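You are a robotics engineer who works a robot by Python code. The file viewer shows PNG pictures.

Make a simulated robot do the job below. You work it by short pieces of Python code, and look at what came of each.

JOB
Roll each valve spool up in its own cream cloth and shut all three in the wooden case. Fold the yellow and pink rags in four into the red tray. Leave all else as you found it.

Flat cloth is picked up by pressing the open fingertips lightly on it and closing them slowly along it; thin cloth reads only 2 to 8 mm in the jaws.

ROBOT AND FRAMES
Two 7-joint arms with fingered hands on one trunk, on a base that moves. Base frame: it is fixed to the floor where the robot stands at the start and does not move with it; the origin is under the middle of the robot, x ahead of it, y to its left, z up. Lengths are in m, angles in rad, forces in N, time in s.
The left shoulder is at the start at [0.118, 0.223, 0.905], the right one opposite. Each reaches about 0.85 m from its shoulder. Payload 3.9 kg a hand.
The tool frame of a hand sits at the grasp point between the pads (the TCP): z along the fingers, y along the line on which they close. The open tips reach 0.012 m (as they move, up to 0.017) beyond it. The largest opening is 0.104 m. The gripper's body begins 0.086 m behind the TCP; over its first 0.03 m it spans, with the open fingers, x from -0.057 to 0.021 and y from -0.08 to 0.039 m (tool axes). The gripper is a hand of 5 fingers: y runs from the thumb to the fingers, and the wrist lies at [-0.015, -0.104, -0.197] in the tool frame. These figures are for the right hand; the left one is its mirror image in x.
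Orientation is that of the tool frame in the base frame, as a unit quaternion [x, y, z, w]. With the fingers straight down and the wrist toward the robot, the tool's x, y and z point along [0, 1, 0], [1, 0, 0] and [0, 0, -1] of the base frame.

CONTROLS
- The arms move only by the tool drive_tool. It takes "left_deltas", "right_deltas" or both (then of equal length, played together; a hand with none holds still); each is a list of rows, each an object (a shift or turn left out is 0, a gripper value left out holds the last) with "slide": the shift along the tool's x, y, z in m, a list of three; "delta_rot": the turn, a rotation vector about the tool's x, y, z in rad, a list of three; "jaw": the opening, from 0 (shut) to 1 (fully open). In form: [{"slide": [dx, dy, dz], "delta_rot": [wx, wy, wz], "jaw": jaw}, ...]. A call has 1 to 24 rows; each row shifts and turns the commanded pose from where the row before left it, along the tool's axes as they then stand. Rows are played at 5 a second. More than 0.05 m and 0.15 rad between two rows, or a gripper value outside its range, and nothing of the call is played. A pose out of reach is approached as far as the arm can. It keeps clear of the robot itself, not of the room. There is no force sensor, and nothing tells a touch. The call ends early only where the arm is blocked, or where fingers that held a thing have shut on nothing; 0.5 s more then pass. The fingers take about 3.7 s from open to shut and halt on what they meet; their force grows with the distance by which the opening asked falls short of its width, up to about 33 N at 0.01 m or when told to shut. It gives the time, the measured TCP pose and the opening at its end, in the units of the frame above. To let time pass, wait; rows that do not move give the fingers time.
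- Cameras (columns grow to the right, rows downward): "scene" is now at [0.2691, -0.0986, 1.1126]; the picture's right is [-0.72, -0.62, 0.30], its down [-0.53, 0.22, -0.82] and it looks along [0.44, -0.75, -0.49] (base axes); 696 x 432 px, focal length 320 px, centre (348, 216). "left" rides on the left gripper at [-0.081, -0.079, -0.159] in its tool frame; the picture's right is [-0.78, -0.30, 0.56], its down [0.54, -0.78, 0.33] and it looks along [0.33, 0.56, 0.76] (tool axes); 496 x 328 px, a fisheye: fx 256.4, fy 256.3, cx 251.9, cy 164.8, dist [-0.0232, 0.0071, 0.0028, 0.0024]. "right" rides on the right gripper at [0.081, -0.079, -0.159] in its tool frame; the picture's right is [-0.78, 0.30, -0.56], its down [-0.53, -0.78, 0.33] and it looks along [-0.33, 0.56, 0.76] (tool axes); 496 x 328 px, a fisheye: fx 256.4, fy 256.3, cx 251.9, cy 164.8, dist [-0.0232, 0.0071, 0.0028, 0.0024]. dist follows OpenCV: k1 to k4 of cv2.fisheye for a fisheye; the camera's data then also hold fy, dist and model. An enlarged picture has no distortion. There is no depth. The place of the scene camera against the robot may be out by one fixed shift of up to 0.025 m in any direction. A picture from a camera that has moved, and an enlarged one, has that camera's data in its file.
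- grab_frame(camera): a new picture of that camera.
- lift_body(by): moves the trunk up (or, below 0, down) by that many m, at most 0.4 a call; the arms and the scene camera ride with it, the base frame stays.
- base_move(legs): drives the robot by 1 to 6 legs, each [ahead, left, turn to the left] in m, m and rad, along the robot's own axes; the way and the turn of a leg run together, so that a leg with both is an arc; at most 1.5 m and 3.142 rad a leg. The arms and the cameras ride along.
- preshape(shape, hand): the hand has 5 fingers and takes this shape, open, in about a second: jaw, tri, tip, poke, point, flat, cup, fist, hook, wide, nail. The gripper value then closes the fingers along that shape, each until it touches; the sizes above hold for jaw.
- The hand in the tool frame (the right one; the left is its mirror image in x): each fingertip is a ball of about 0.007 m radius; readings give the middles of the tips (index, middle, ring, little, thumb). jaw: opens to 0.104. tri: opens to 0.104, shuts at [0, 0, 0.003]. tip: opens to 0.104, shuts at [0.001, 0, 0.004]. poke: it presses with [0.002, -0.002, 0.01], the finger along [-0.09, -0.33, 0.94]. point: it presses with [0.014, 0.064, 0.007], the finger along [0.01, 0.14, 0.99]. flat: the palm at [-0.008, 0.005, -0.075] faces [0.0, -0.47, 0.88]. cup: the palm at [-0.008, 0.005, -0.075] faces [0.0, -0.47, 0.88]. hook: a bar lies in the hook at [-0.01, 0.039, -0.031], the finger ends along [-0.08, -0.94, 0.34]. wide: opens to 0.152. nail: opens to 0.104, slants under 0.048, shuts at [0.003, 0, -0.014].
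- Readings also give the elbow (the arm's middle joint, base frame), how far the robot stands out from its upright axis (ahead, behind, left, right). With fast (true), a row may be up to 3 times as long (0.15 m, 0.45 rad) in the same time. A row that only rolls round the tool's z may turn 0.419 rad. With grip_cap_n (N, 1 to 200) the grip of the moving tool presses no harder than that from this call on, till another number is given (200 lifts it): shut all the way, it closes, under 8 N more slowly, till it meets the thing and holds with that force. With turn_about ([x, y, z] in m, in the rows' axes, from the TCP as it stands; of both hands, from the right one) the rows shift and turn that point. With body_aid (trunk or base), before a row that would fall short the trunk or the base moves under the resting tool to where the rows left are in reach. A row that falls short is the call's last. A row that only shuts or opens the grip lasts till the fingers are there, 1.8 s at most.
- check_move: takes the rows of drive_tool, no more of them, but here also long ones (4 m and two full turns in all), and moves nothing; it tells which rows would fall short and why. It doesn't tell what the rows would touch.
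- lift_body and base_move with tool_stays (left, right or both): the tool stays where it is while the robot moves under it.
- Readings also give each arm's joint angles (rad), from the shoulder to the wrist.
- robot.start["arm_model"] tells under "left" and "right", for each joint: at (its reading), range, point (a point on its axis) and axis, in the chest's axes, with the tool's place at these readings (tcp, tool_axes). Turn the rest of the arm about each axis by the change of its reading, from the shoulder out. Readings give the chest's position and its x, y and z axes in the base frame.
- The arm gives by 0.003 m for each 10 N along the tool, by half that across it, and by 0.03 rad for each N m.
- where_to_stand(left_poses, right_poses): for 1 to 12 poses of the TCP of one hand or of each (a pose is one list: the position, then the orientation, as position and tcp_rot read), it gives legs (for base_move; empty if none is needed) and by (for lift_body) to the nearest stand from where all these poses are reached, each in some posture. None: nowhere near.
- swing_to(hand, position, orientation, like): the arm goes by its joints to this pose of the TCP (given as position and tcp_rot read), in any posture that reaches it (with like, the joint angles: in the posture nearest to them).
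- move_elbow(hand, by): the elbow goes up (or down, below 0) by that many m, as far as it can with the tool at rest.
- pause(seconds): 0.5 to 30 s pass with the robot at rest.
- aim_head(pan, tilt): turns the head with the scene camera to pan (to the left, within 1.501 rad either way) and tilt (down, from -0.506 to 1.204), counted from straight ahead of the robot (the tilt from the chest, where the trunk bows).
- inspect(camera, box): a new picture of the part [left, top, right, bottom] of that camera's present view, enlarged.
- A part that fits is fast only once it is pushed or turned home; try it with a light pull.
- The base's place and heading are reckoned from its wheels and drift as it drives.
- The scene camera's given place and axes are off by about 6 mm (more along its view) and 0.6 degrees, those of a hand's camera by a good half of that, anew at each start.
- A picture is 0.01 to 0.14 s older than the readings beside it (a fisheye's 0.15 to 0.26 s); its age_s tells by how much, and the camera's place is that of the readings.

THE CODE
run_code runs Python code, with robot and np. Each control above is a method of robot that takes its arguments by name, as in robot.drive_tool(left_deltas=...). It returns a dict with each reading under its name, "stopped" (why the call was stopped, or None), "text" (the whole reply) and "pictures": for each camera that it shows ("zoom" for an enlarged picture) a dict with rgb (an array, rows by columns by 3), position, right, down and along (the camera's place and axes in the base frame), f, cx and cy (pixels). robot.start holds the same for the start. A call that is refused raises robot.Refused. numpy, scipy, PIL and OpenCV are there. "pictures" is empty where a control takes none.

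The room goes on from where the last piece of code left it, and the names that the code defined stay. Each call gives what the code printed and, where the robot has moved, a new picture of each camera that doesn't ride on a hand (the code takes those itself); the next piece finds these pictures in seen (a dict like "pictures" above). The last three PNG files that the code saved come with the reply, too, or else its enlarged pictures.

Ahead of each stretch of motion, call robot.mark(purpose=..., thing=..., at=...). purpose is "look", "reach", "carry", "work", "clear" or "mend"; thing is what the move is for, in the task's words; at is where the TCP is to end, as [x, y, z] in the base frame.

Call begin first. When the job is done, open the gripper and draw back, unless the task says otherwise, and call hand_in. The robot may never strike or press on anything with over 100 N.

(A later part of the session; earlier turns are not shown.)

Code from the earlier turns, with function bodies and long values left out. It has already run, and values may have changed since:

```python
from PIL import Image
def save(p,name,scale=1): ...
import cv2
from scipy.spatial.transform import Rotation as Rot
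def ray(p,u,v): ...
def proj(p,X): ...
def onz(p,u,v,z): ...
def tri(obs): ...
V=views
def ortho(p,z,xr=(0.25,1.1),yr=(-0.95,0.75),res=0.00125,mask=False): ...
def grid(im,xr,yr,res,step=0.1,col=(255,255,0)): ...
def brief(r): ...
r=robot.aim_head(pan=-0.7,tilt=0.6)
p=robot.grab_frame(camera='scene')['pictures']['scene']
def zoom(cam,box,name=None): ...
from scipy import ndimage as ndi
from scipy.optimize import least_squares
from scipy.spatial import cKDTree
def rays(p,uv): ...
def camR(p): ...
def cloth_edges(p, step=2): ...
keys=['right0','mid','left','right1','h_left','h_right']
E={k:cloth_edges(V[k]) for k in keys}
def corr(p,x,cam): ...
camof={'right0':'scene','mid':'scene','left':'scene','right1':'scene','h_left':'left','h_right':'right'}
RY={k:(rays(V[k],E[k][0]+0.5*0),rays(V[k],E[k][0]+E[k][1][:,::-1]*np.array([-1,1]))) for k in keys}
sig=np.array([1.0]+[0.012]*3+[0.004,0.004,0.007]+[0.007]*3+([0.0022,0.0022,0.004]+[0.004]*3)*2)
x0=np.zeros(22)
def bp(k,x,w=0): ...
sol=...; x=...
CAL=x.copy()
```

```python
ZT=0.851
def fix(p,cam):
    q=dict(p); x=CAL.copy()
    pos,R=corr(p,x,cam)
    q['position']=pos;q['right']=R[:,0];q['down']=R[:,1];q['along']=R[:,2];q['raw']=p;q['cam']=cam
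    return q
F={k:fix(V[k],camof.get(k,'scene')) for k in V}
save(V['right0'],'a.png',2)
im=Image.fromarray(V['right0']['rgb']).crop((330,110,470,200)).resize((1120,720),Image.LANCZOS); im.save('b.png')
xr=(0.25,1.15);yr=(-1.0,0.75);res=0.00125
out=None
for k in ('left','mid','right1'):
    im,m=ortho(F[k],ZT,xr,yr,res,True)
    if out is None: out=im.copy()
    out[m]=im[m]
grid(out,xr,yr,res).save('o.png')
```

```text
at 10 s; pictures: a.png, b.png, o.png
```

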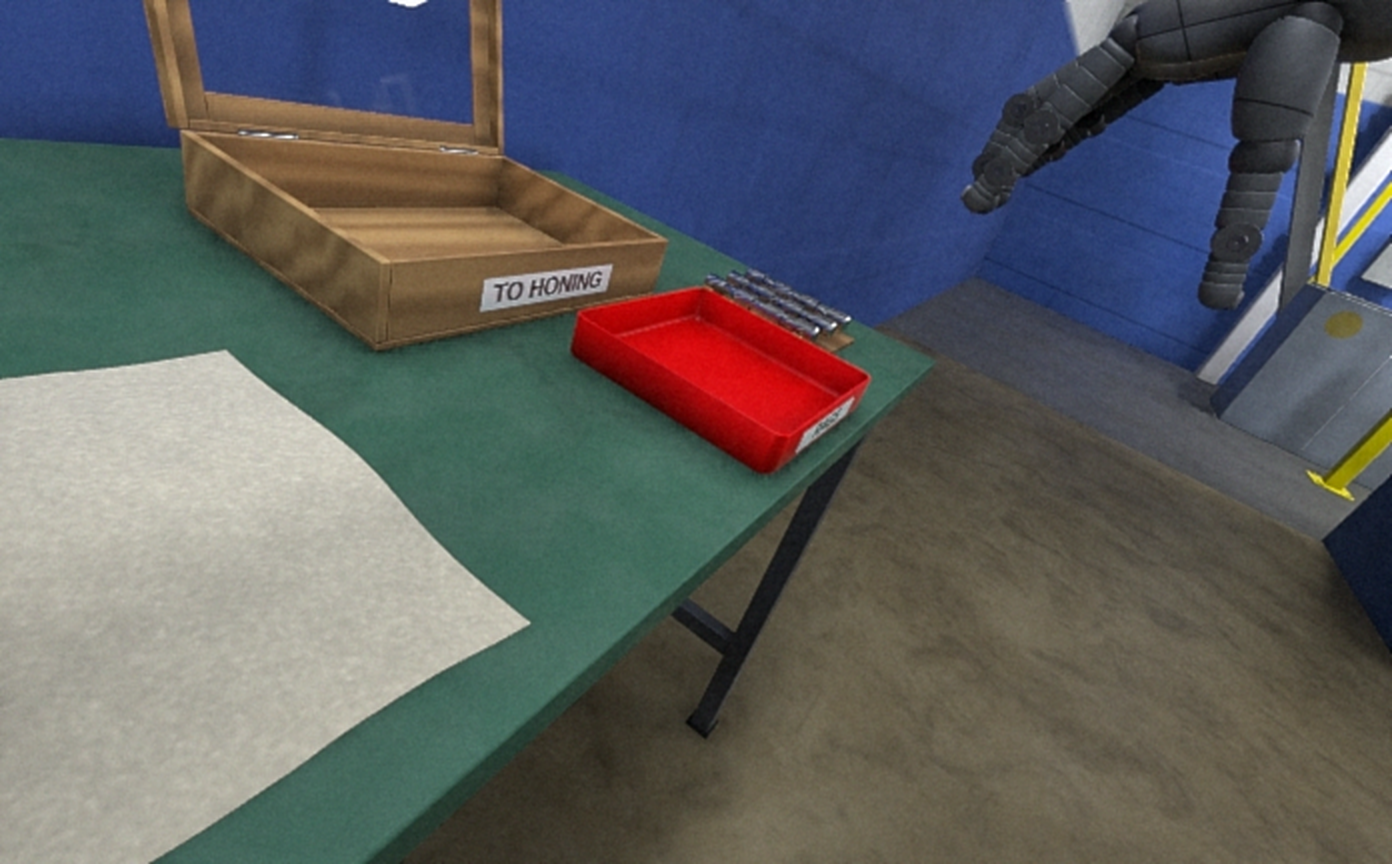

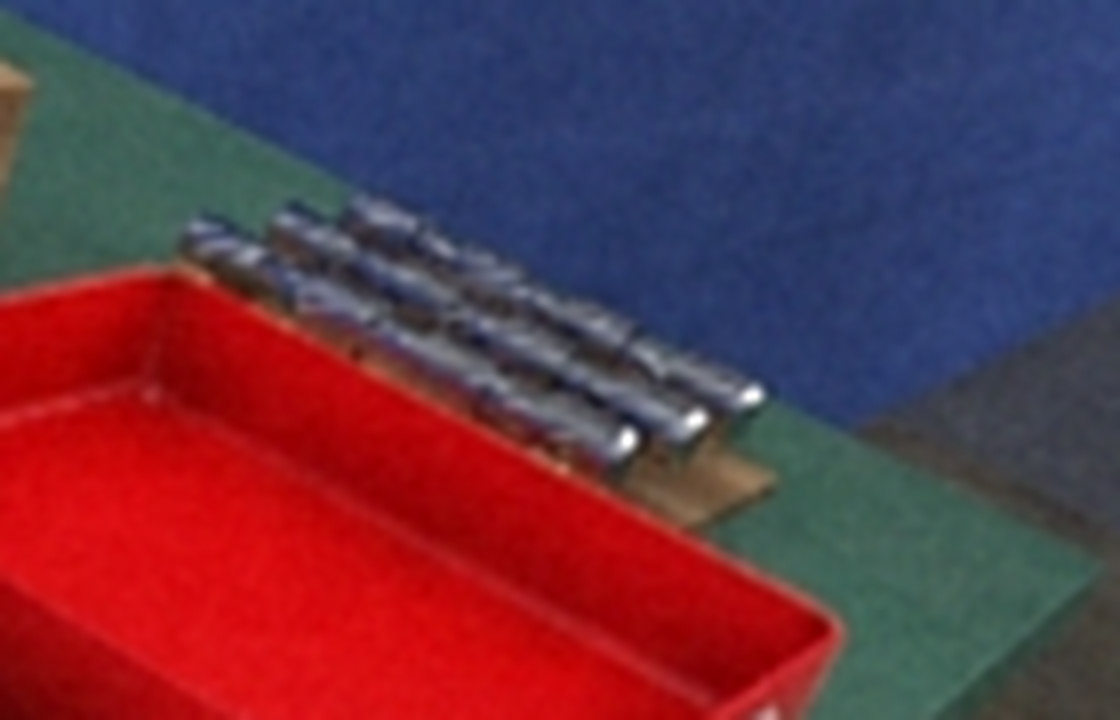

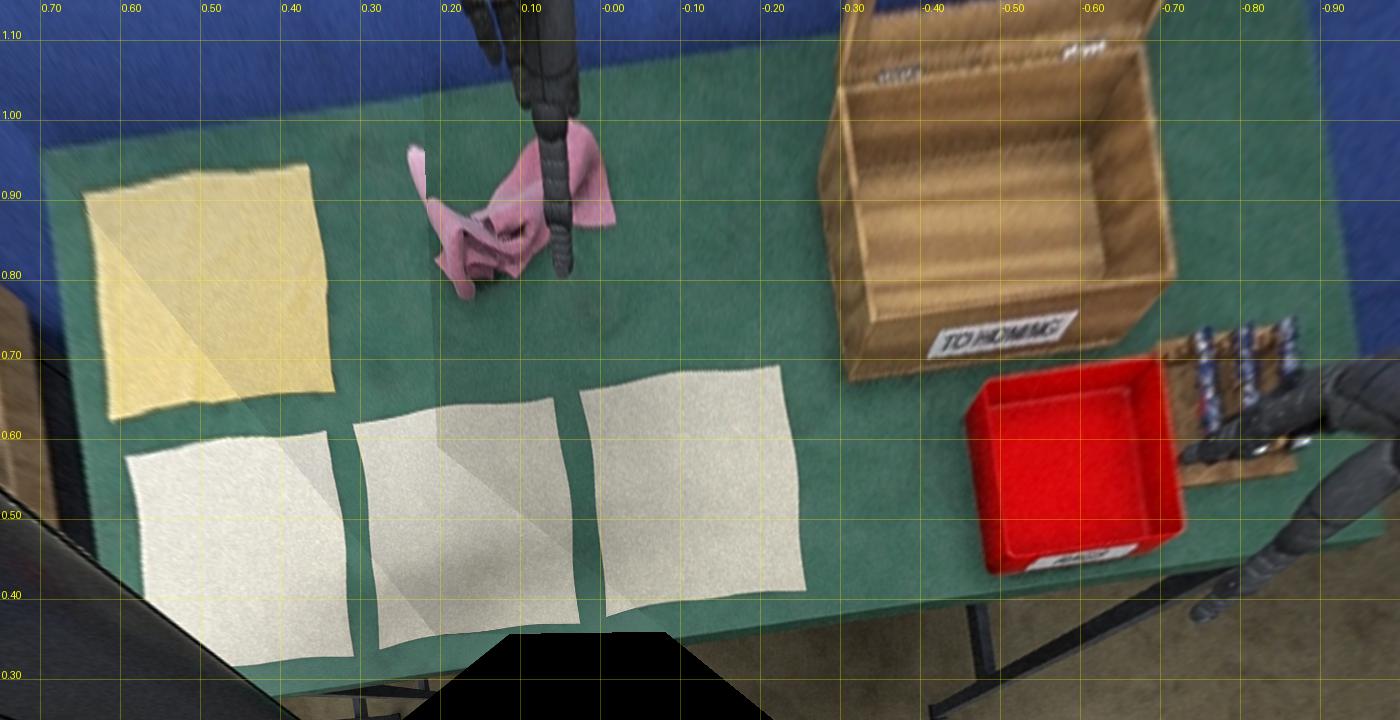

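```python
def b2(u,v): return (330+(u+0.5)/8-0.5,110+(v+0.5)/8-0.5)
print('table corners', onz(F['right0'],467,181,ZT), onz(F['right1'],483,205,ZT), onz(F['right1'],330,146.5,ZT), onz(F['left'],389,83.5,ZT))
e1=onz(F['right0'],467,181,ZT); e2=onz(F['right0'],187,431,ZT); e3=onz(F['left'],400,428,ZT);e4=onz(F['left'],215,303,ZT)
print(e1,e2,e3,e4, np.arctan2(e1[0]-e4[0],e4[1]-e1[1]))
print('near end s3',tri([(F['z_sp'],560,224),(F['right0'],*b2(750,402))]))
print('near end s2',tri([(F['z_sp'],506,268),(F['right0'],*b2(690,426))]))
print('far end s1',tri([(F['z_sp'],169,190),(F['right0'],*b2(195,238))]))
print('far end s2',tri([(F['z_sp'],236,154),(F['right0'],*b2(283,223))]))
print('far end s3',tri([(F['z_sp'],299,114),(F['right0'],*b2(358,214))]))
print('board corner',tri([(F['z_sp'],604,256),(F['right0'],*b2(777,478))]))
Z=F['z_case'];R0=F['right0']
print('case top FL',tri([(Z,324,372),(R0,191.5,131)]))
print('case top FR',tri([(Z,523,258),(R0,333.5,120)]))
print('case top BL',tri([(Z,202,284),(R0,90,65)]))
print('case top BR',tri([(Z,400,202),(R0,251,77)]))
print('case floor BR',tri([(Z,402,238),(R0,248,104)]))
print('tray top BL',tri([(Z,451,357),(R0,288,156)]))
print('tray top BR',tri([(Z,556,292),(R0,351,143.5)]))
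print('tray top FR',tri([(Z,687,354),(R0,435,188)]))
```

```text
table corners [ 0.4797 -0.966   0.851 ] [ 0.4814 -0.9818  0.851 ] [ 1.1825 -0.8764  0.851 ] [0.9557 0.6916 0.851 ]
[ 0.4797 -0.966   0.851 ] [ 0.3601 -0.1586  0.851 ] [0.3131 0.1733 0.851 ] [0.2827 0.4119 0.851 ] 0.14198027926909237
near end s3 (array([ 0.5624, -0.8276,  0.8836]), [0.0012, 0.0012])
near end s2 (array([ 0.5571, -0.7829,  0.8817]), [0.0021, 0.0021])
far end s1 (array([ 0.6991, -0.7154,  0.8785]), [0.0014, 0.0014])
far end s2 (array([ 0.7003, -0.7599,  0.8811]), [0.0017, 0.0017])
far end s3 (array([ 0.7107, -0.8151,  0.8784]), [0.001, 0.001])
board corner (array([ 0.5555, -0.8579,  0.8576]), [0.0012, 0.0012])
case top FL (array([ 0.664 , -0.3082,  0.9206]), [0.002, 0.002])
case top FR (array([ 0.7161, -0.6425,  0.9186]), [0.0009, 0.0009])
case top BL (array([ 0.922 , -0.2704,  0.9199]), [0.0007, 0.0007])
case top BR (array([ 0.9624, -0.5982,  0.9229]), [0.0019, 0.0019])
case floor BR (array([ 0.9616, -0.5984,  0.8583]), [0.0001, 0.0001])
tray top BL (array([ 0.6334, -0.4568,  0.8875]), [0.0017, 0.0017])
tray top BR (array([ 0.6568, -0.6508,  0.89  ]), [0.0019, 0.0019])
tray top FR (array([ 0.4567, -0.6819,  0.8899]), [0.0006, 0.0006])
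at 10 s; pictures: none, as the robot has not moved
```

```python
TH=0.141
U=np.array([np.cos(TH),np.sin(TH),0]);W=np.array([-np.sin(TH),np.cos(TH),0]);K3=np.array([0,0,1.])
RT=np.stack([U,W,K3],1)
def B(u,v=None,z=None):
    return RT@(np.array([u,v,z],float) if v is not None else np.array(u,float))
def T(x): return np.asarray(x,float)@RT
def grab(cam,name=None,scale=2):
    p=fix(robot.grab_frame(camera=cam)['pictures'][cam],cam)
    if name: save(p,name,scale)
    return p
def zoom(cam,box,name=None):
    p=fix(robot.inspect(camera=cam,box=[int(b) for b in box])['pictures']['zoom'],cam)
    if name: save(p,name)
    return p
print('right leg foot',T(onz(F['right1'],425,356,0)),T(onz(F['right0'],351,367,0)))
print('left leg foot?',T(onz(F['left'],266,428,0)))
for u,v in [(5,186),(40,215),(52,255),(45,290),(15,318)]:
    print([T(onz(F['h_right'],u,v,z)) for z in (0.1,0.2,0.3)])
im=Image.fromarray(V['left']['rgb']).crop((170,270,420,432)).resize((1000,648),Image.LANCZOS); im.save('b.png')
xr=(0.0,1.2);yr=(-1.0,1.2);res=0.002
grid(ortho(F['left'],0,xr,yr,res),xr,yr,res).save('o.png')
z=zoom('right',[0,160,160,328],'z.png')
```

```text
right leg foot [ 0.3798 -0.9835  0.    ] [ 0.3743 -0.9807  0.    ]
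left leg foot? [0.2928 0.8033 0.    ]
[array([0.2713, 0.0821, 0.1   ]), array([0.2637, 0.0367, 0.2   ]), array([ 0.2562, -0.0086,  0.3   ])]
[array([ 0.2373, -0.13  ,  0.1   ]), array([ 0.2327, -0.1567,  0.2   ]), array([ 0.2281, -0.1834,  0.3   ])]
[array([ 0.1068, -0.2407,  0.1   ]), array([ 0.1137, -0.2577,  0.2   ]), array([ 0.1206, -0.2746,  0.3   ])]
[array([-0.0453, -0.2535,  0.1   ]), array([-0.0251, -0.2694,  0.2   ]), array([-0.0048, -0.2852,  0.3   ])]
[array([-0.2186, -0.1557,  0.1   ]), array([-0.1832, -0.1801,  0.2   ]), array([-0.1477, -0.2045,  0.3   ])]
at 10 s; pictures: b.png, o.png, z.png
```

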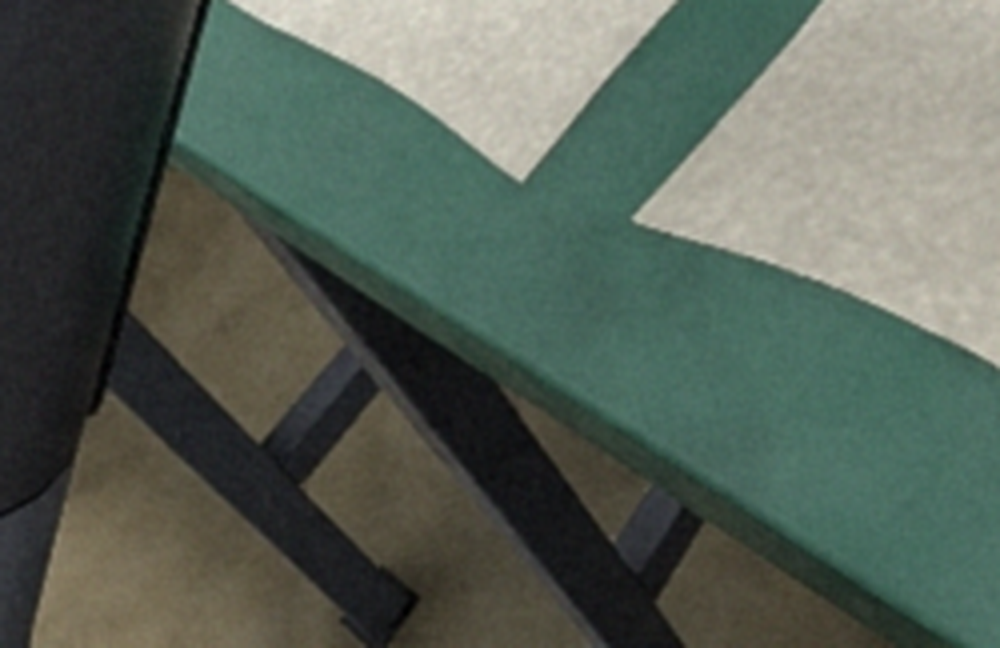

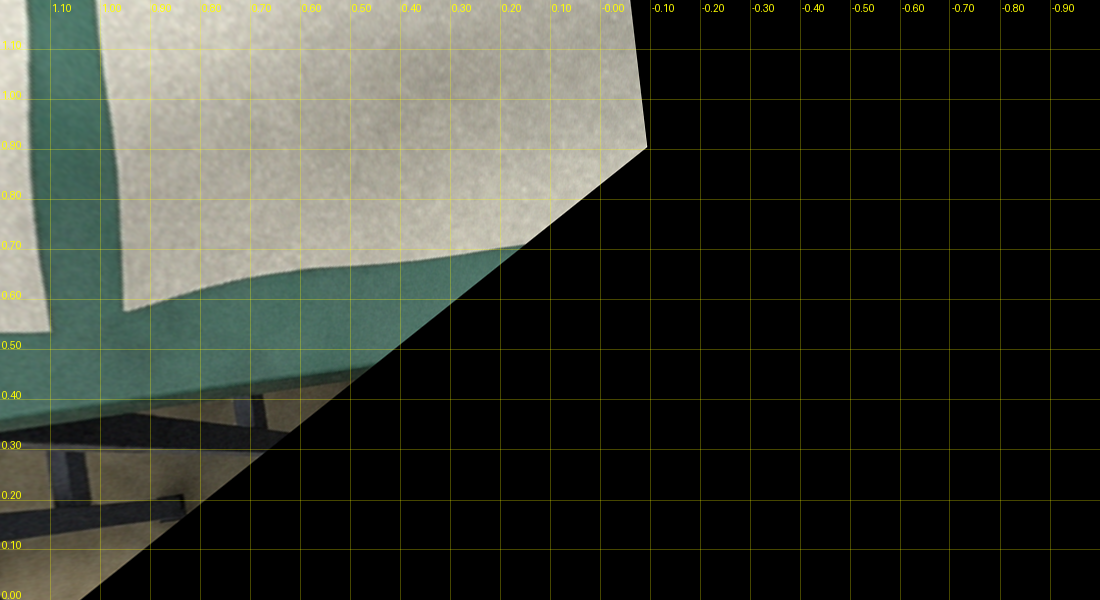

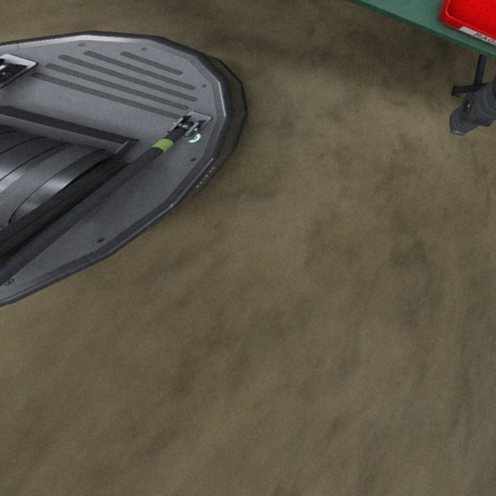

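```python
AM=robot.start['arm_model']
def fk(h,q,full=False):
    m=AM[h]; R=np.eye(3); t=np.zeros(3); pts=[];axs=[]
    for i in range(7):
        a=np.array(m['axis'][i]);a=a/np.linalg.norm(a); p=np.array(m['point'][i])
        pts.append(R@p+t); axs.append(R@a)
        Ri=Rot.from_rotvec(a*(q[i]-m['at'][i])).as_matrix()
        t=R@(p-Ri@p)+t; R=R@Ri
    P=R@np.array(m['tcp'])+t; Rt=R@np.array(m['tool_axes']).T
    return (P,Rt,np.array(pts),np.array(axs)) if full else (P,Rt)
def ik(h,P,Rt,q0,it=80):
    q=np.array(q0,float); rg=np.array(AM[h]['range'])
    for _ in range(it):
        p,R,pts,axs=fk(h,q,True)
        e=np.r_[P-p,0.3*Rot.from_matrix(Rt@R.T).as_rotvec()]
        J=np.vstack([np.cross(axs,p-pts).T,0.3*axs.T])
        Jp=J.T@np.linalg.inv(J@J.T+1e-4*np.eye(6))
        mid=rg.mean(1); g=-((q-mid)/(rg[:,1]-rg[:,0])*2)**5*0.1
        dq=Jp@e+(np.eye(7)-Jp@J)@g
        dq*=min(1,0.3/np.abs(dq).max())
        q=np.clip(q+dq,rg[:,0]+0.03,rg[:,1]-0.03)
    return q,np.linalg.norm(e),pts
R0=np.array([[0,1,0],[1,0,0],[0,0,-1.]])
def ori(yaw=0,pitch=0,roll=0):
    # table frame; yaw to the left (deg); pitch>0: top of the hand goes forward (fingers point back); roll>0: top of the hand goes right
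    return Rot.from_euler('ZYX',[yaw,pitch,roll],degrees=True).as_matrix()@R0
last=robot.grab_frame(camera='scene')
print([k for k in last.keys()])
qL=[1.859, 0.225, -1.77, 1.412, 1.244, -1.251, 1.278];qR=[1.145, 1.984, -1.07, 2.119, 1.637, -0.93, 0.22]
print(fk('right',qR)[0]+np.array([-0.026,-0.0025,1.2216]))
def test(h,ub,vb,poses,zc=1.2216,q=None):
    q=q if q is not None else (qR if h=='right' else qL)
    for name,P,Rt in poses:
        Pc=np.array(P)-np.array([ub-0.026,vb-0.0025,zc])
        q,e,pts=ik(h,Pc,Rt,q)
        print(h,name,'err %.4f'%e,np.round(q,2),'elbow',np.round(pts[3]+np.array([ub-0.026,vb,zc]),2))
test('right',0.1,-0.35,[('sp1',(0.517,-0.804,0.882),ori(90)),('sp3',(0.517,-0.903,0.882),ori(90)),('place',(0.47,-0.192,0.865),ori(0)),('pinch',(0.40,-0.28,0.86),ori(15)),('tuck',(0.5,-0.192,0.9),ori(0,55)),('flat0',(0.40,-0.192,0.86),ori(0,-22)),('flat1',(0.66,-0.192,0.86),ori(0,-22)),('case',(0.80,-0.566,0.875),ori(0,0)),('case',(0.80,-0.566,0.875),ori(0,-10))])
test('left',0.1,-0.35,[('pinch',(0.40,-0.10,0.86),ori(-15)),('flap',(0.53,-0.10,0.87),ori(-15,20))])
```

```text
['stopped', 'text', 'taken', 'pictures']
[ 0.3182 -0.4816  1.0885]
right sp1 err 0.0000 [ 0.92  1.14 -1.06  1.12  2.03 -1.47 -1.75] elbow [ 0.24 -0.86  1.14]
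right sp3 err 0.0001 [ 1.05  0.98 -0.98  0.5   1.86 -1.74 -2.11] elbow [ 0.29 -0.83  1.14]
right place err 0.0000 [ 0.76 -0.17 -1.34  1.57  0.08 -1.76  1.36] elbow [ 0.34 -0.5   0.99]
right pinch err 0.0000 [ 0.72  0.18 -1.46  2.07  0.13 -1.74  1.29] elbow [ 0.33 -0.61  0.98]
right tuck err 0.0304 [ 1.29 -0.37 -1.44  0.45  1.48 -1.65  0.86] elbow [ 0.4  -0.43  1.14]
right flat0 err 0.0001 [ 0.43 -0.16 -1.53  1.72 -0.62 -1.8   1.36] elbow [ 0.25 -0.5   0.93]
right flat1 err 0.0000 [ 0.89 -0.23 -1.32  1.02 -0.2  -1.22  1.39] elbow [ 0.36 -0.48  1.03]
right case err 0.0000 [ 1.15  0.32 -1.05  0.73  0.79 -0.9   0.42] elbow [ 0.4  -0.66  1.1 ]
right case err 0.0000 [ 1.05  0.42 -1.05  0.96  0.58 -0.8   0.63] elbow [ 0.38 -0.69  1.08]
left pinch err 0.0000 [ 0.82  1.39 -1.53  2.42  0.3  -0.9   1.2 ] elbow [0.17 0.19 1.17]
left flap err 0.0000 [ 1.09  0.98 -1.37  1.83  1.09 -1.2   0.62] elbow [0.29 0.14 1.13]
at 10 s; pictures: none, as the robot has not moved
```

```python
rng=np.random.default_rng(0)
def best(h,ub,vb,P,Rt,zc=1.2216,n=12):
    rg=np.array(AM[h]['range']); out=[]
    Pc=np.array(P)-np.array([ub-0.026,vb-0.0025,zc])
    for i in range(n):
        q0=np.array(qR if h=='right' else qL)+rng.normal(0,0.5,7)*(i>0)
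        q,e,pts=ik(h,Pc,Rt,np.clip(q0,rg[:,0],rg[:,1]),60)
        mg=np.minimum(q-rg[:,0],rg[:,1]-q).min()
        out.append((e>0.002,-mg,e,q,pts[3]+np.array([ub-0.026,vb,zc])))
    out.sort(key=lambda t:(t[0],t[1] if not t[0] else t[2])); return out[0]
for vb in (-0.35,-0.192,0.0):
  for pit in (30,45,60):
    for h in ('right','left'):
        o=best(h,0.12,vb,(0.50,-0.192,0.885),ori(0,pit),n=6)
        print(vb,pit,h,'err %.3f margin %.2f'%(o[2],-o[1]),np.round(o[3],2),np.round(o[4],2))
```

```text
-0.35 30 right err 0.000 margin 0.24 [ 1.27 -0.16 -1.57  1.23  1.16 -1.5   1.41] [ 0.44 -0.5   1.13]
-0.35 30 left err 0.000 margin 0.60 [ 1.4   0.78 -1.73  1.92  1.24 -1.31  1.2 ] [0.38 0.09 1.18]
-0.35 45 right err 0.000 margin 0.16 [ 1.31 -0.24 -1.61  0.93  1.49 -1.49  1.17] [ 0.44 -0.47  1.14]
-0.35 45 left err 0.000 margin 0.58 [ 1.38  0.68 -1.69  1.67  1.52 -1.42  1.  ] [0.39 0.07 1.17]
-0.35 60 right err 0.042 margin 0.03 [ 1.26 -0.37 -1.51  0.4   1.58 -1.66  0.83] [ 0.42 -0.43  1.13]
-0.35 60 left err 0.000 margin 0.43 [ 1.35  0.56 -1.7   1.39  1.73 -1.57  0.82] [0.41 0.03 1.16]
-0.192 30 right err 0.000 margin 0.62 [ 1.39  0.31 -1.71  1.71  1.25 -1.38  1.44] [ 0.44 -0.5   1.16]
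-0.192 30 left err 0.000 margin 0.66 [ 1.43  0.31 -1.76  1.71  1.28 -1.34  1.45] [0.45 0.11 1.18]
-0.192 45 right err 0.000 margin 0.56 [ 1.36  0.26 -1.67  1.46  1.52 -1.45  1.21] [ 0.45 -0.48  1.15]
-0.192 45 left err 0.000 margin 0.59 [ 1.39  0.26 -1.71  1.46  1.55 -1.42  1.21] [0.45 0.1  1.16]
-0.192 60 right err 0.000 margin 0.42 [ 1.31  0.16 -1.63  1.16  1.72 -1.59  0.99] [ 0.45 -0.45  1.14]
-0.192 60 left err 0.000 margin 0.46 [ 1.35  0.16 -1.7   1.16  1.78 -1.55  0.98] [0.45 0.07 1.15]
0.0 30 right err 0.000 margin 0.54 [ 1.13  0.86 -1.39  1.92  1.15 -1.46  1.06] [ 0.34 -0.46  1.13]
0.0 30 left err 0.000 margin 0.13 [ 1.29 -0.27 -1.59  1.09  1.19 -1.47  1.38] [0.43 0.12 1.14]
0.0 45 right err 0.000 margin 0.57 [ 1.35  0.76 -1.65  1.68  1.5  -1.44  0.93] [ 0.38 -0.43  1.17]
0.0 45 left err 0.000 margin 0.03 [ 1.29 -0.37 -1.57  0.74  1.44 -1.51  1.11] [0.42 0.09 1.14]
0.0 60 right err 0.000 margin 0.45 [ 1.37  0.62 -1.73  1.39  1.74 -1.56  0.75] [ 0.4  -0.4   1.17]
0.0 60 left err 0.173 margin 0.03 [ 1.27 -0.37 -1.5   0.06  1.56 -1.66  0.68] [0.42 0.09 1.14]
at 10 s; pictures: none, as the robot has not moved
```

```python
from scipy.interpolate import CubicSpline, PchipInterpolator
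from scipy.spatial.transform import Slerp
ST={}; CMD={}; JAW={'left':1.0,'right':1.0}
def upd(r):
    for k,v in r.items():
        if k not in('pictures','text'): ST[k]=v
    return r
def meas(h): return T(ST[h+'_position']), RT.T@Rot.from_quat(ST[h+'_tcp_rot']).as_matrix()
def sync(hs=('left','right')):
    for h in hs: CMD[h]=meas(h)
def ypr(R): return Rot.from_matrix(R@R0.T).as_euler('ZYX',degrees=True)
def tips(h):
    P,R=meas(h); return P+np.array(ST[h+'_fingertips'])@R.T
def show(hs=('left','right')):
    for h in hs:
        P,R=meas(h)
        print(h,'P',P,'ypr',np.round(ypr(R),1),'gap',ST[h+'_finger_gap'],'dev',np.round((P-CMD[h][0])*1000,1),np.round(np.degrees(Rot.from_matrix(R@CMD[h][1].T).as_rotvec()),1),'q',ST[h+'_joint angles'],'elbow',np.round(T(ST[h+'_elbow']),2))
    print('t',ST['time'],'stopped',ST['stopped'])
def basepos():
    x,y,a=ST['robot x, y, heading']; return T([x,y,0])[:2],a-TH
def goto_base(u,v,dth=0.0,**kw):
    x,y,a=ST['robot x, y, heading']; tgt=B(u,v,0)[:2]; d=tgt-np.array([x,y]); turn=TH+dth-a
    am=a+turn/2; k=1.0 if abs(turn)<1e-4 else (turn/2)/np.sin(turn/2)
    leg=[float(k*(d[0]*np.cos(am)+d[1]*np.sin(am))),float(k*(-d[0]*np.sin(am)+d[1]*np.cos(am))),float(turn)]
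    r=upd(robot.base_move(legs=[leg],**kw)); sync(); print('base',basepos(),r['stopped']); return r
def mark(purpose,thing,at): robot.mark(purpose=purpose,thing=thing,at=[float(c) for c in B(at)])
def mkrows(h,poses):
    P,R=CMD[h]; rows=[]
    for p,r,j in poses:
        row={'slide':[float(c) for c in R.T@(p-P)],'delta_rot':[float(c) for c in Rot.from_matrix(R.T@r).as_rotvec()]}
        if j is not None: row['jaw']=float(np.clip(j,0,1))
        rows.append(row); P,R=p,r
    return rows
def path(h,wps,start=None):
    # wps: (P,R,jaw,n rows); smooth monotone interpolation through them, easing at both ends
    P0,Rr0=CMD[h] if start is None else start[:2]; j0=JAW[h] if start is None else start[2]
    ts=[0];Ps=[P0];rv=[np.zeros(3)];js=[j0]
    for P,R,j,n in wps:
        ts.append(ts[-1]+n);Ps.append(np.array(P,float) if P is not None else Ps[-1]);rv.append(Rot.from_matrix(R@Rr0.T).as_rotvec() if R is not None else rv[-1]);js.append(j if j is not None else js[-1])
    Y=np.c_[np.array(Ps),np.array(rv)]
    f=PchipInterpolator([-1.0]+ts+[ts[-1]+1.0],np.vstack([Y[0],Y,Y[-1]]))
    tt=np.arange(1,ts[-1]+1); Yt=f(tt); jt=np.interp(tt,ts,js)
    return [(y[:3],Rot.from_rotvec(y[3:]).as_matrix()@Rr0,j) for y,j in zip(Yt,jt)]
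def play(L=None,R=None,check=False,quiet=False,**kw):
    seqs={h:s for h,s in(('left',L),('right',R)) if s is not None}
    n=max(len(s) for s in seqs.values())
    for h in seqs: seqs[h]=list(seqs[h])+[seqs[h][-1]]*(n-len(seqs[h]))
    allrows={h:mkrows(h,seqs[h]) for h in seqs}
    for h in seqs:
        ms=max(np.linalg.norm(r['slide']) for r in allrows[h]); mr=max(np.linalg.norm(r['delta_rot']) for r in allrows[h])
        if check or ms>0.05 or mr>0.15: print(h,'rows',n,'max step %.3f rot %.3f'%(ms,mr))
        if not check and not kw.get('fast') and (ms>0.05 or mr>0.15): raise Exception('too fast')
    if check:
        st=int(np.ceil(n/24)); idx=list(range(n-1,-1,-st))[::-1]
        r=robot.check_move(**{h+'_deltas':mkrows(h,[seqs[h][i] for i in idx]) for h in seqs}); print(r['text']); return r
    for i in range(0,n,24):
        r=upd(robot.drive_tool(**{h+'_deltas':allrows[h][i:i+24] for h in seqs},**kw))
        for h in seqs:
            e=seqs[h][min(i+24,n)-1]; CMD[h]=(e[0],e[1])
            if e[2] is not None: JAW[h]=float(np.clip(e[2],0,1))
        if r['stopped']:
            print('STOPPED',r['stopped']); print(r['text']); sync(list(seqs)); break
    if not quiet: show(list(seqs))
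    return r
def head(pan,tilt): return upd(robot.aim_head(pan=pan,tilt=tilt))
def orthoT(p,z,ur,vr,res):
    us=np.arange(ur[1],ur[0],-res); vs=np.arange(vr[1],vr[0],-res)
    X,Y=np.meshgrid(us,vs,indexing='ij')
    uv=np.nan_to_num(proj(p,np.stack([X.ravel(),Y.ravel(),np.full(X.size,z)],1)@RT.T),nan=-1000)
    return cv2.remap(np.ascontiguousarray(p['rgb']),uv[:,0].reshape(X.shape).astype(np.float32),uv[:,1].reshape(X.shape).astype(np.float32),cv2.INTER_CUBIC)
def top(p,z,ur,vr,name,res=None,step=0.05):
    res=res or max(ur[1]-ur[0],vr[1]-vr[0])/900
    im=orthoT(p,z,ur,vr,res); grid(im,ur,vr,res,step).save(name); return im
def boxfor(p,ur,vr,zs=(ZT,),pad=4):
    uv=proj(p,np.array([B(u,v,z) for u in ur for v in vr for z in zs]))
    H,Wd=p['rgb'].shape[:2]
    return [max(0,np.nanmin(uv[:,0])-pad),max(0,np.nanmin(uv[:,1])-pad),min(Wd,np.nanmax(uv[:,0])+pad),min(H,np.nanmax(uv[:,1])+pad)]
def pz(p,u,v,z=ZT): return T(onz(p,u,v,z))
upd(r); sync()
mark('reach','first valve spool',(0.517,-0.804,0.882))
r=goto_base(0.12,-0.28); brief(r)
r=head(-0.85,0.75)
S=grab('scene'); Hr=grab('right','hr.png')
z=zoom('scene',boxfor(S,(0.40,0.64),(-0.98,-0.72)),'z.png'); top(z,0.881,(0.40,0.64),(-0.98,-0.72),'o.png',step=0.02)
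```

```text
base (array([ 0.119 , -0.2861]), 0.013000000000000012) None
stopped None
time 12.5
left_position [0.7261, -0.191, 1.0877]
left_tcp_rot [0.653, 0.758, 0.0, -0.002]
left_finger_gap 0.1038
left_joint angles [1.861, 0.223, -1.768, 1.412, 1.244, -1.253, 1.278]
left_elbow [0.441, 0.055, 1.306]
right_position [0.546, -0.6983, 1.0817]
right_tcp_rot [0.652, 0.758, 0.0, -0.003]
right_finger_gap 0.1038
right_joint angles [1.145, 1.984, -1.068, 2.117, 1.641, -0.932, 0.218]
right_elbow [0.151, -0.803, 1.279]
trunk travel left (down, up) [-0.336, 0.056]
robot x, y, heading [0.158, -0.2665, 0.154]
stands out [0.65, 0.34, 0.34, 0.6]
chest position [0.1346, -0.2738, 1.2215]
chest axes [[0.9889, 0.1478, -0.0133], [-0.1478, 0.989, 0.0031], [0.0136, -0.0011, 0.9999]]
head pan, tilt [-0.7, 0.6]
at 14 s; pictures: scene, hr.png, z.png, o.png
```

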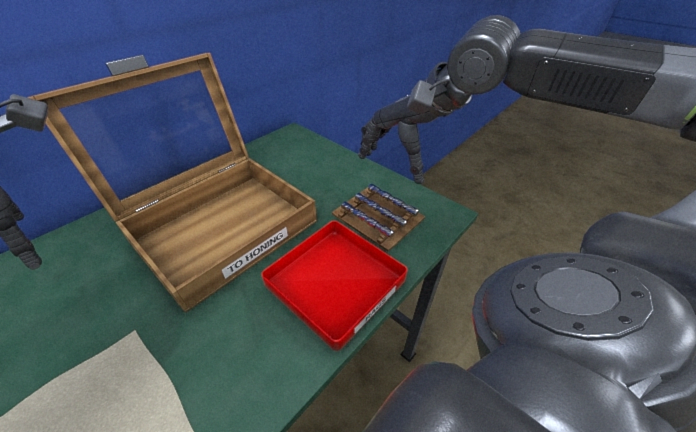

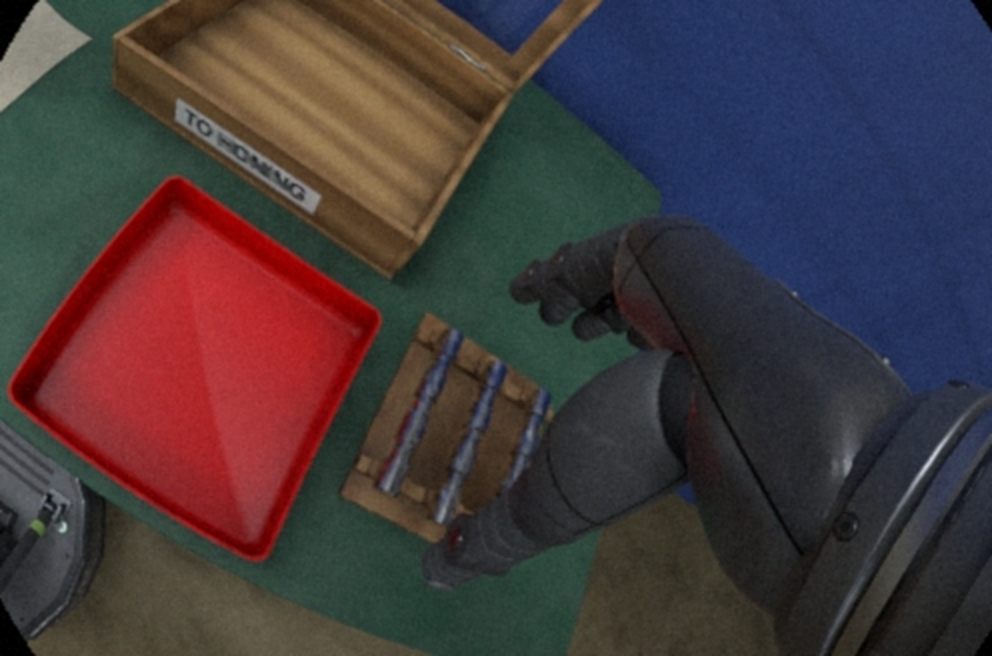

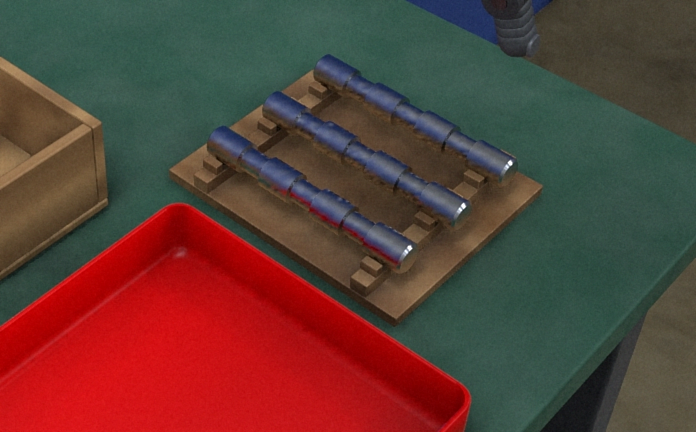

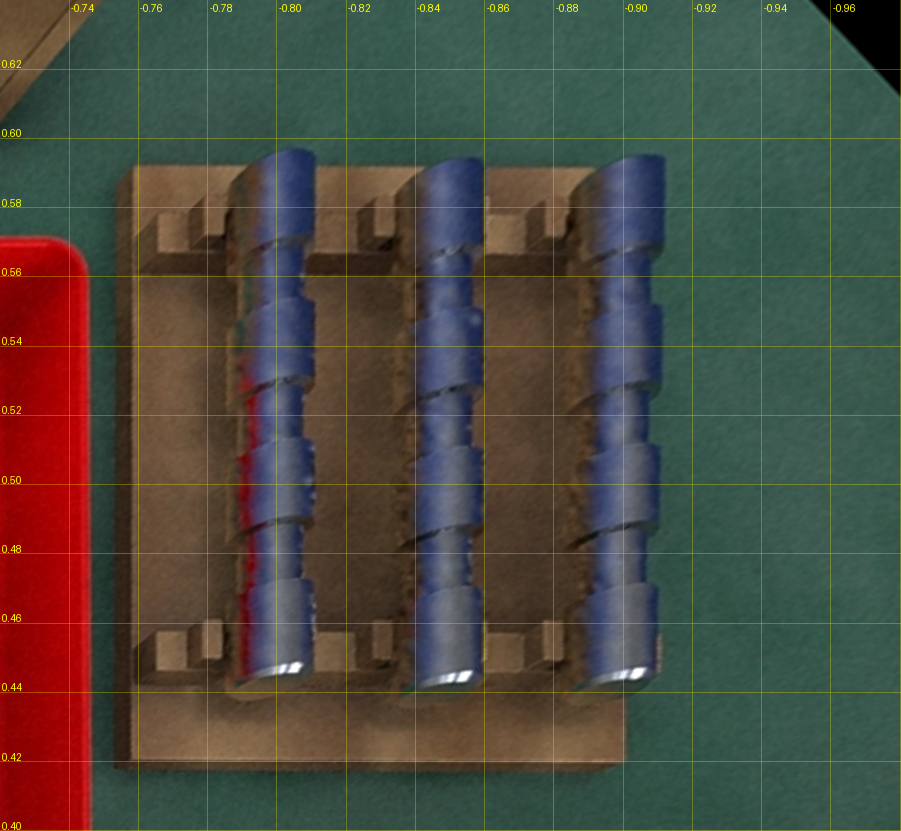

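```python
zs=z
zh=zoom('right',[160,145,290,275],'zh.png')
top(zh,0.881,(0.40,0.64),(-0.98,-0.72),'o.png',step=0.02)
print(zh['position']@RT, zs['position']@RT)
```

```text
[ 0.3665 -0.6881  1.2388] [ 0.1847 -0.3675  1.4023]
at 14 s; pictures: zh.png, o.png
```

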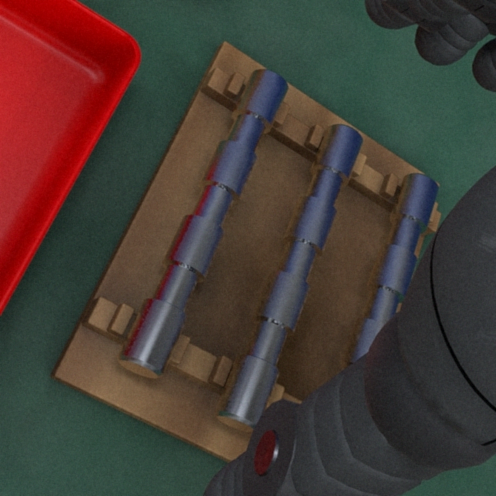

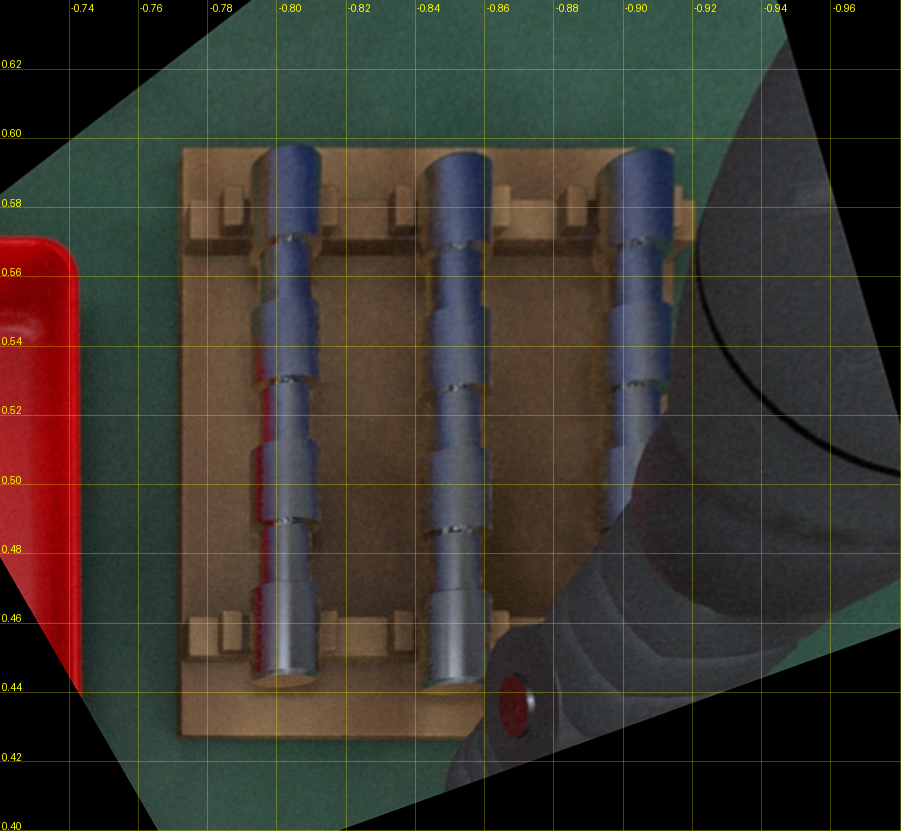

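```python
pr=path('right',[((0.517,-0.803,0.925),ori(90),0.36,18)])
pl=path('left',[((0.44,0.02,0.99),ori(-15),0.5,18)])
r=play(L=pl,R=pr,check=True)
```

```text
left rows 18 max step 0.034 rot 0.022
right rows 18 max step 0.015 rot 0.130
every row is in reach
left fingertips at the last pose, as now bent (base frame): [[0.489, 0.07, 0.988], [0.492, 0.087, 0.986], [0.495, 0.104, 0.99], [0.494, 0.119, 1.009], [0.373, 0.09, 0.988]]
right fingertips at the last pose, as now bent (base frame): [[0.61, -0.664, 0.924], [0.627, -0.66, 0.923], [0.643, -0.658, 0.927], [0.659, -0.658, 0.946], [0.632, -0.779, 0.925]]
at 14 s; pictures: scene
```

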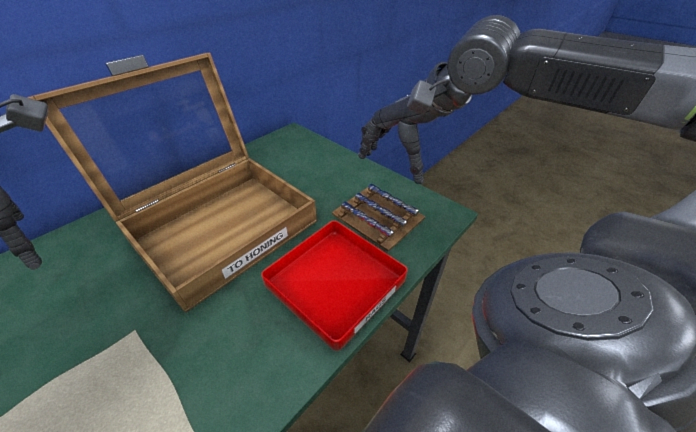

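```python
mark('reach','first valve spool',(0.517,-0.803,0.879))
r=play(L=pl,R=pr)
print(tips('right'))
Hr=grab('right')
zh=zoom('right',boxfor(Hr,(0.43,0.61),(-0.9,-0.76),(0.86,0.93)),'zh.png')
top(zh,0.877,(0.42,0.62),(-0.92,-0.72),'o.png',step=0.02)
S=grab('scene');zs=zoom('scene',boxfor(S,(0.43,0.61),(-0.92,-0.75),(0.86,0.95)),'z.png')
print(T(zh['position']))
```

```text
left P [0.4393 0.0211 0.9902] ypr [-14.9  -0.2   0. ] gap 0.0516 dev [-0.7  1.1  0.2] [-0.  -0.2  0.1] q [1.81, 1.672, -1.939, 2.466, 1.061, -0.958, 0.67] elbow [0.12 0.27 1.21]
right P [ 0.5168 -0.8013  0.9275] ypr [89.9 -0.1 -0.1] gap 0.0362 dev [-0.2  1.7  2.5] [ 0.1 -0.1 -0.1] q [1.166, 1.262, -1.304, 1.025, 2.159, -1.573, -1.869] elbow [ 0.25 -0.81  1.18]
t 18.3 stopped None
[[ 0.5107 -0.7755  0.924 ]
 [ 0.5273 -0.7759  0.9243]
 [ 0.5443 -0.7737  0.9284]
 [ 0.5595 -0.7729  0.9396]
 [ 0.5169 -0.8272  0.9238]]
[ 0.4368 -0.8767  1.083 ]
at 18 s; pictures: scene, zh.png, o.png, z.png
```

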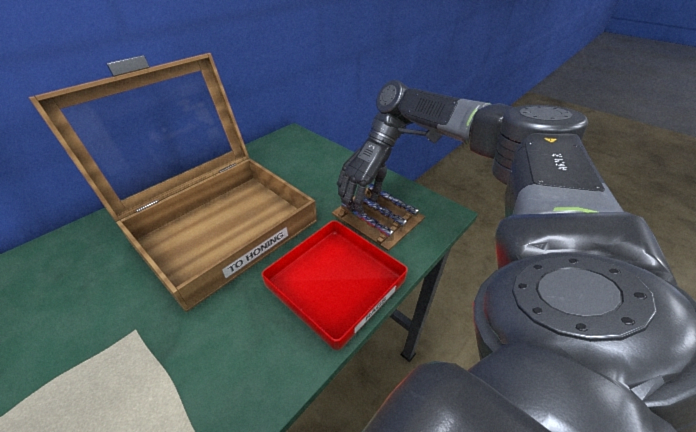

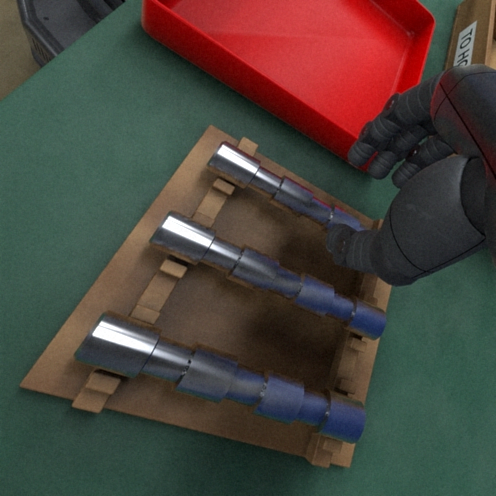

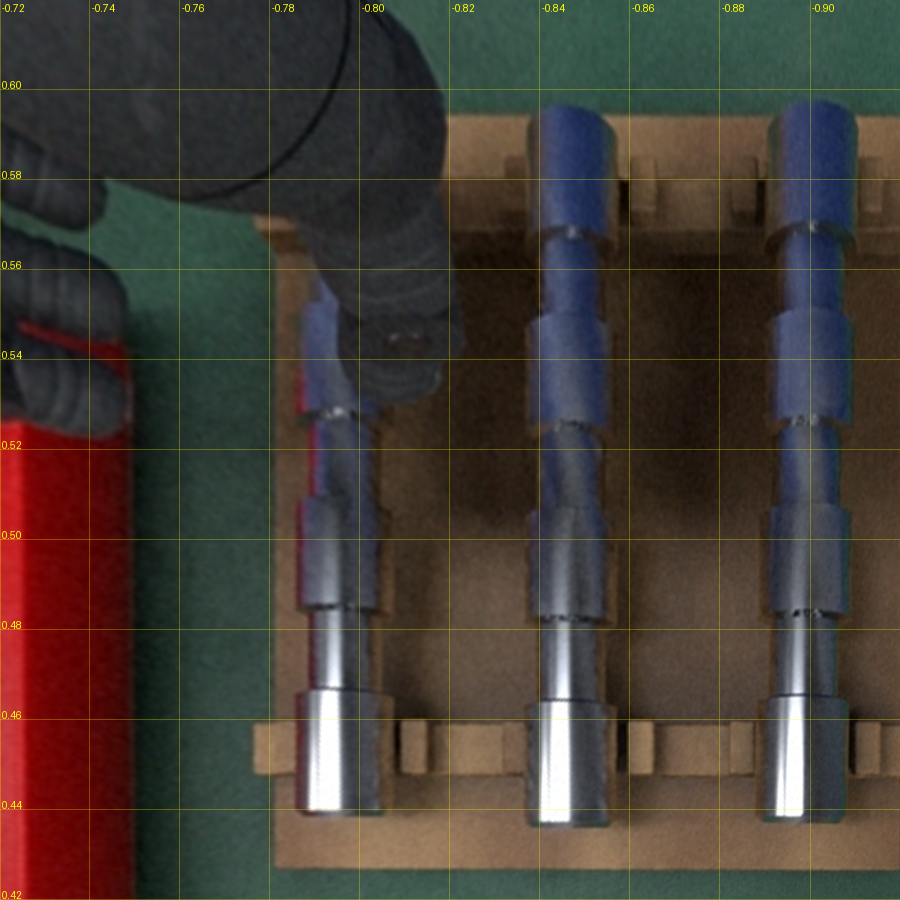

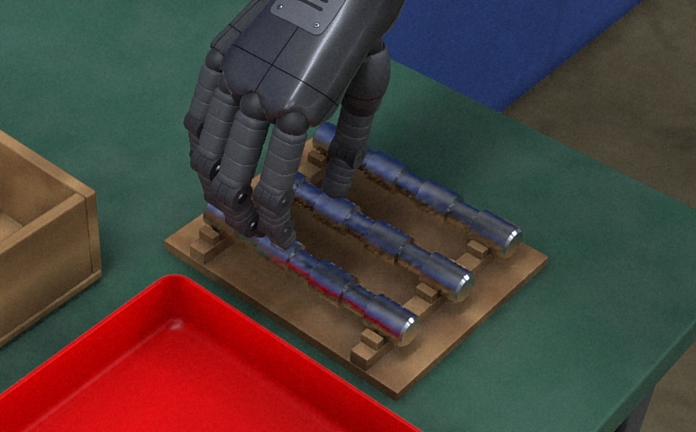

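```python
KEEP={'zh_sp':zh,'zs_sp':zs,'Hr_sp':Hr,'S_sp':S}
sync()
r=play(R=path('right',[((0.513,-0.800,0.885),ori(90),0.36,5)]))
P,Rr=CMD['right']
r=play(R=[(P,Rr,0.0)]+[(P,Rr,0.0)]*2,grip_cap_n=20)
print(tips('right'))
mark('carry','first valve spool',(0.47,-0.192,0.866))
r=play(R=path('right',[((0.513,-0.800,0.93),ori(90),0.0,5)]))
Hr=grab('right')
zh=zoom('right',boxfor(Hr,(0.43,0.61),(-0.86,-0.76),(0.90,0.95)),'zh.png')
top(zh,0.928,(0.42,0.62),(-0.90,-0.70),'o.png',step=0.02)
S=grab('scene');zs=zoom('scene',boxfor(S,(0.43,0.61),(-0.92,-0.75),(0.86,0.95)),'z.png')
print(tips('right'))
```

```text
right P [ 0.5128 -0.7998  0.8843] ypr [89.8 -0.1 -0. ] gap 0.0362 dev [-0.2  0.2 -0.7] [ 0.1 -0.  -0.2] q [1.11, 1.234, -1.368, 0.984, 2.204, -1.491, -1.946] elbow [ 0.25 -0.81  1.17]
t 19.6 stopped None
right P [ 0.5128 -0.7997  0.8855] ypr [90.1 -0.1 -0.1] gap 0.0119 dev [-0.2  0.3  0.5] [ 0.1 -0.1  0.1] q [1.112, 1.234, -1.367, 0.986, 2.203, -1.492, -1.946] elbow [ 0.25 -0.81  1.17]
t 21.4 stopped None
[[ 0.5065 -0.789   0.8813]
 [ 0.5233 -0.7884  0.8824]
 [ 0.541  -0.7898  0.8844]
 [ 0.5563 -0.7923  0.897 ]
 [ 0.5135 -0.8163  0.8834]]
STOPPED stopped in row 5 (right hand): the held thing left the tool; the commanded pose is now the measured one
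time: 22.6
left_position: [0.4318, 0.0826, 0.9902]
left_tcp_rot: [0.748, 0.664, 0.001, 0.001]
left_finger_gap: 0.0516
left_shape: jaw
left_fingertips: [[-0.0056, 0.0326, 0.0041], [0.0118, 0.0332, 0.0043], [0.0272, 0.0338, 0.0002], [0.0426, 0.036, -0.0118], [-0.0001, -0.0342, 0.0028]]
left_joint angles: [1.81, 1.672, -1.941, 2.466, 1.059, -0.958, 0.672]
left_elbow: [0.079, 0.279, 1.212]
right_position: [0.6197, -0.72, 0.9272]
right_tcp_rot: [-0.07, 0.998, -0.002, -0.001]
right_finger_gap: 0.0
right_shape: jaw
right_fingertips: [[0.0062, 0.005, 0.0035], [-0.0108, 0.0038, 0.0043], [-0.0281, 0.0044, 0.0013], [-0.0434, 0.0054, -0.0124], [-0.0004, -0.0071, 0.0024]]
right_joint angles: [1.176, 1.279, -1.33, 1.056, 2.166, -1.555, -1.861]
right_elbow: [0.355, -0.774, 1.182]
right joints allow a turn about the tool's z of: [1.396, -1.396]
trunk travel left (down, up): [-0.337, 0.055]
robot x, y, heading: [0.1581, -0.2665, 0.154]
stands out: [0.45, 0.34, 0.62, 0.68]
chest position: [0.1326, -0.271, 1.2223]
chest axes: [[0.9889, 0.1478, -0.0117], [-0.1478, 0.989, 0.0005], [0.0117, 0.0012, 0.9999]]
head pan, tilt: [-0.85, 0.75]
stopped in row 5 (right hand): the held thing left the tool; the commanded pose is now the measured one
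right P [ 0.5124 -0.7999  0.9272] ypr [89.9  0.2  0.1] gap 0.0 dev [0. 0. 0.] [0. 0. 0.] q [1.176, 1.279, -1.33, 1.056, 2.166, -1.555, -1.861] elbow [ 0.24 -0.82  1.18]
t 22.6 stopped stopped in row 5 (right hand): the held thing left the tool; the commanded pose is now the measured one
[[ 0.5062 -0.795   0.9237]
 [ 0.5232 -0.7962  0.9229]
 [ 0.5405 -0.7956  0.9258]
 [ 0.5558 -0.7945  0.9395]
 [ 0.5128 -0.8071  0.9248]]
at 23 s; pictures: scene, zh.png, o.png, z.png
```

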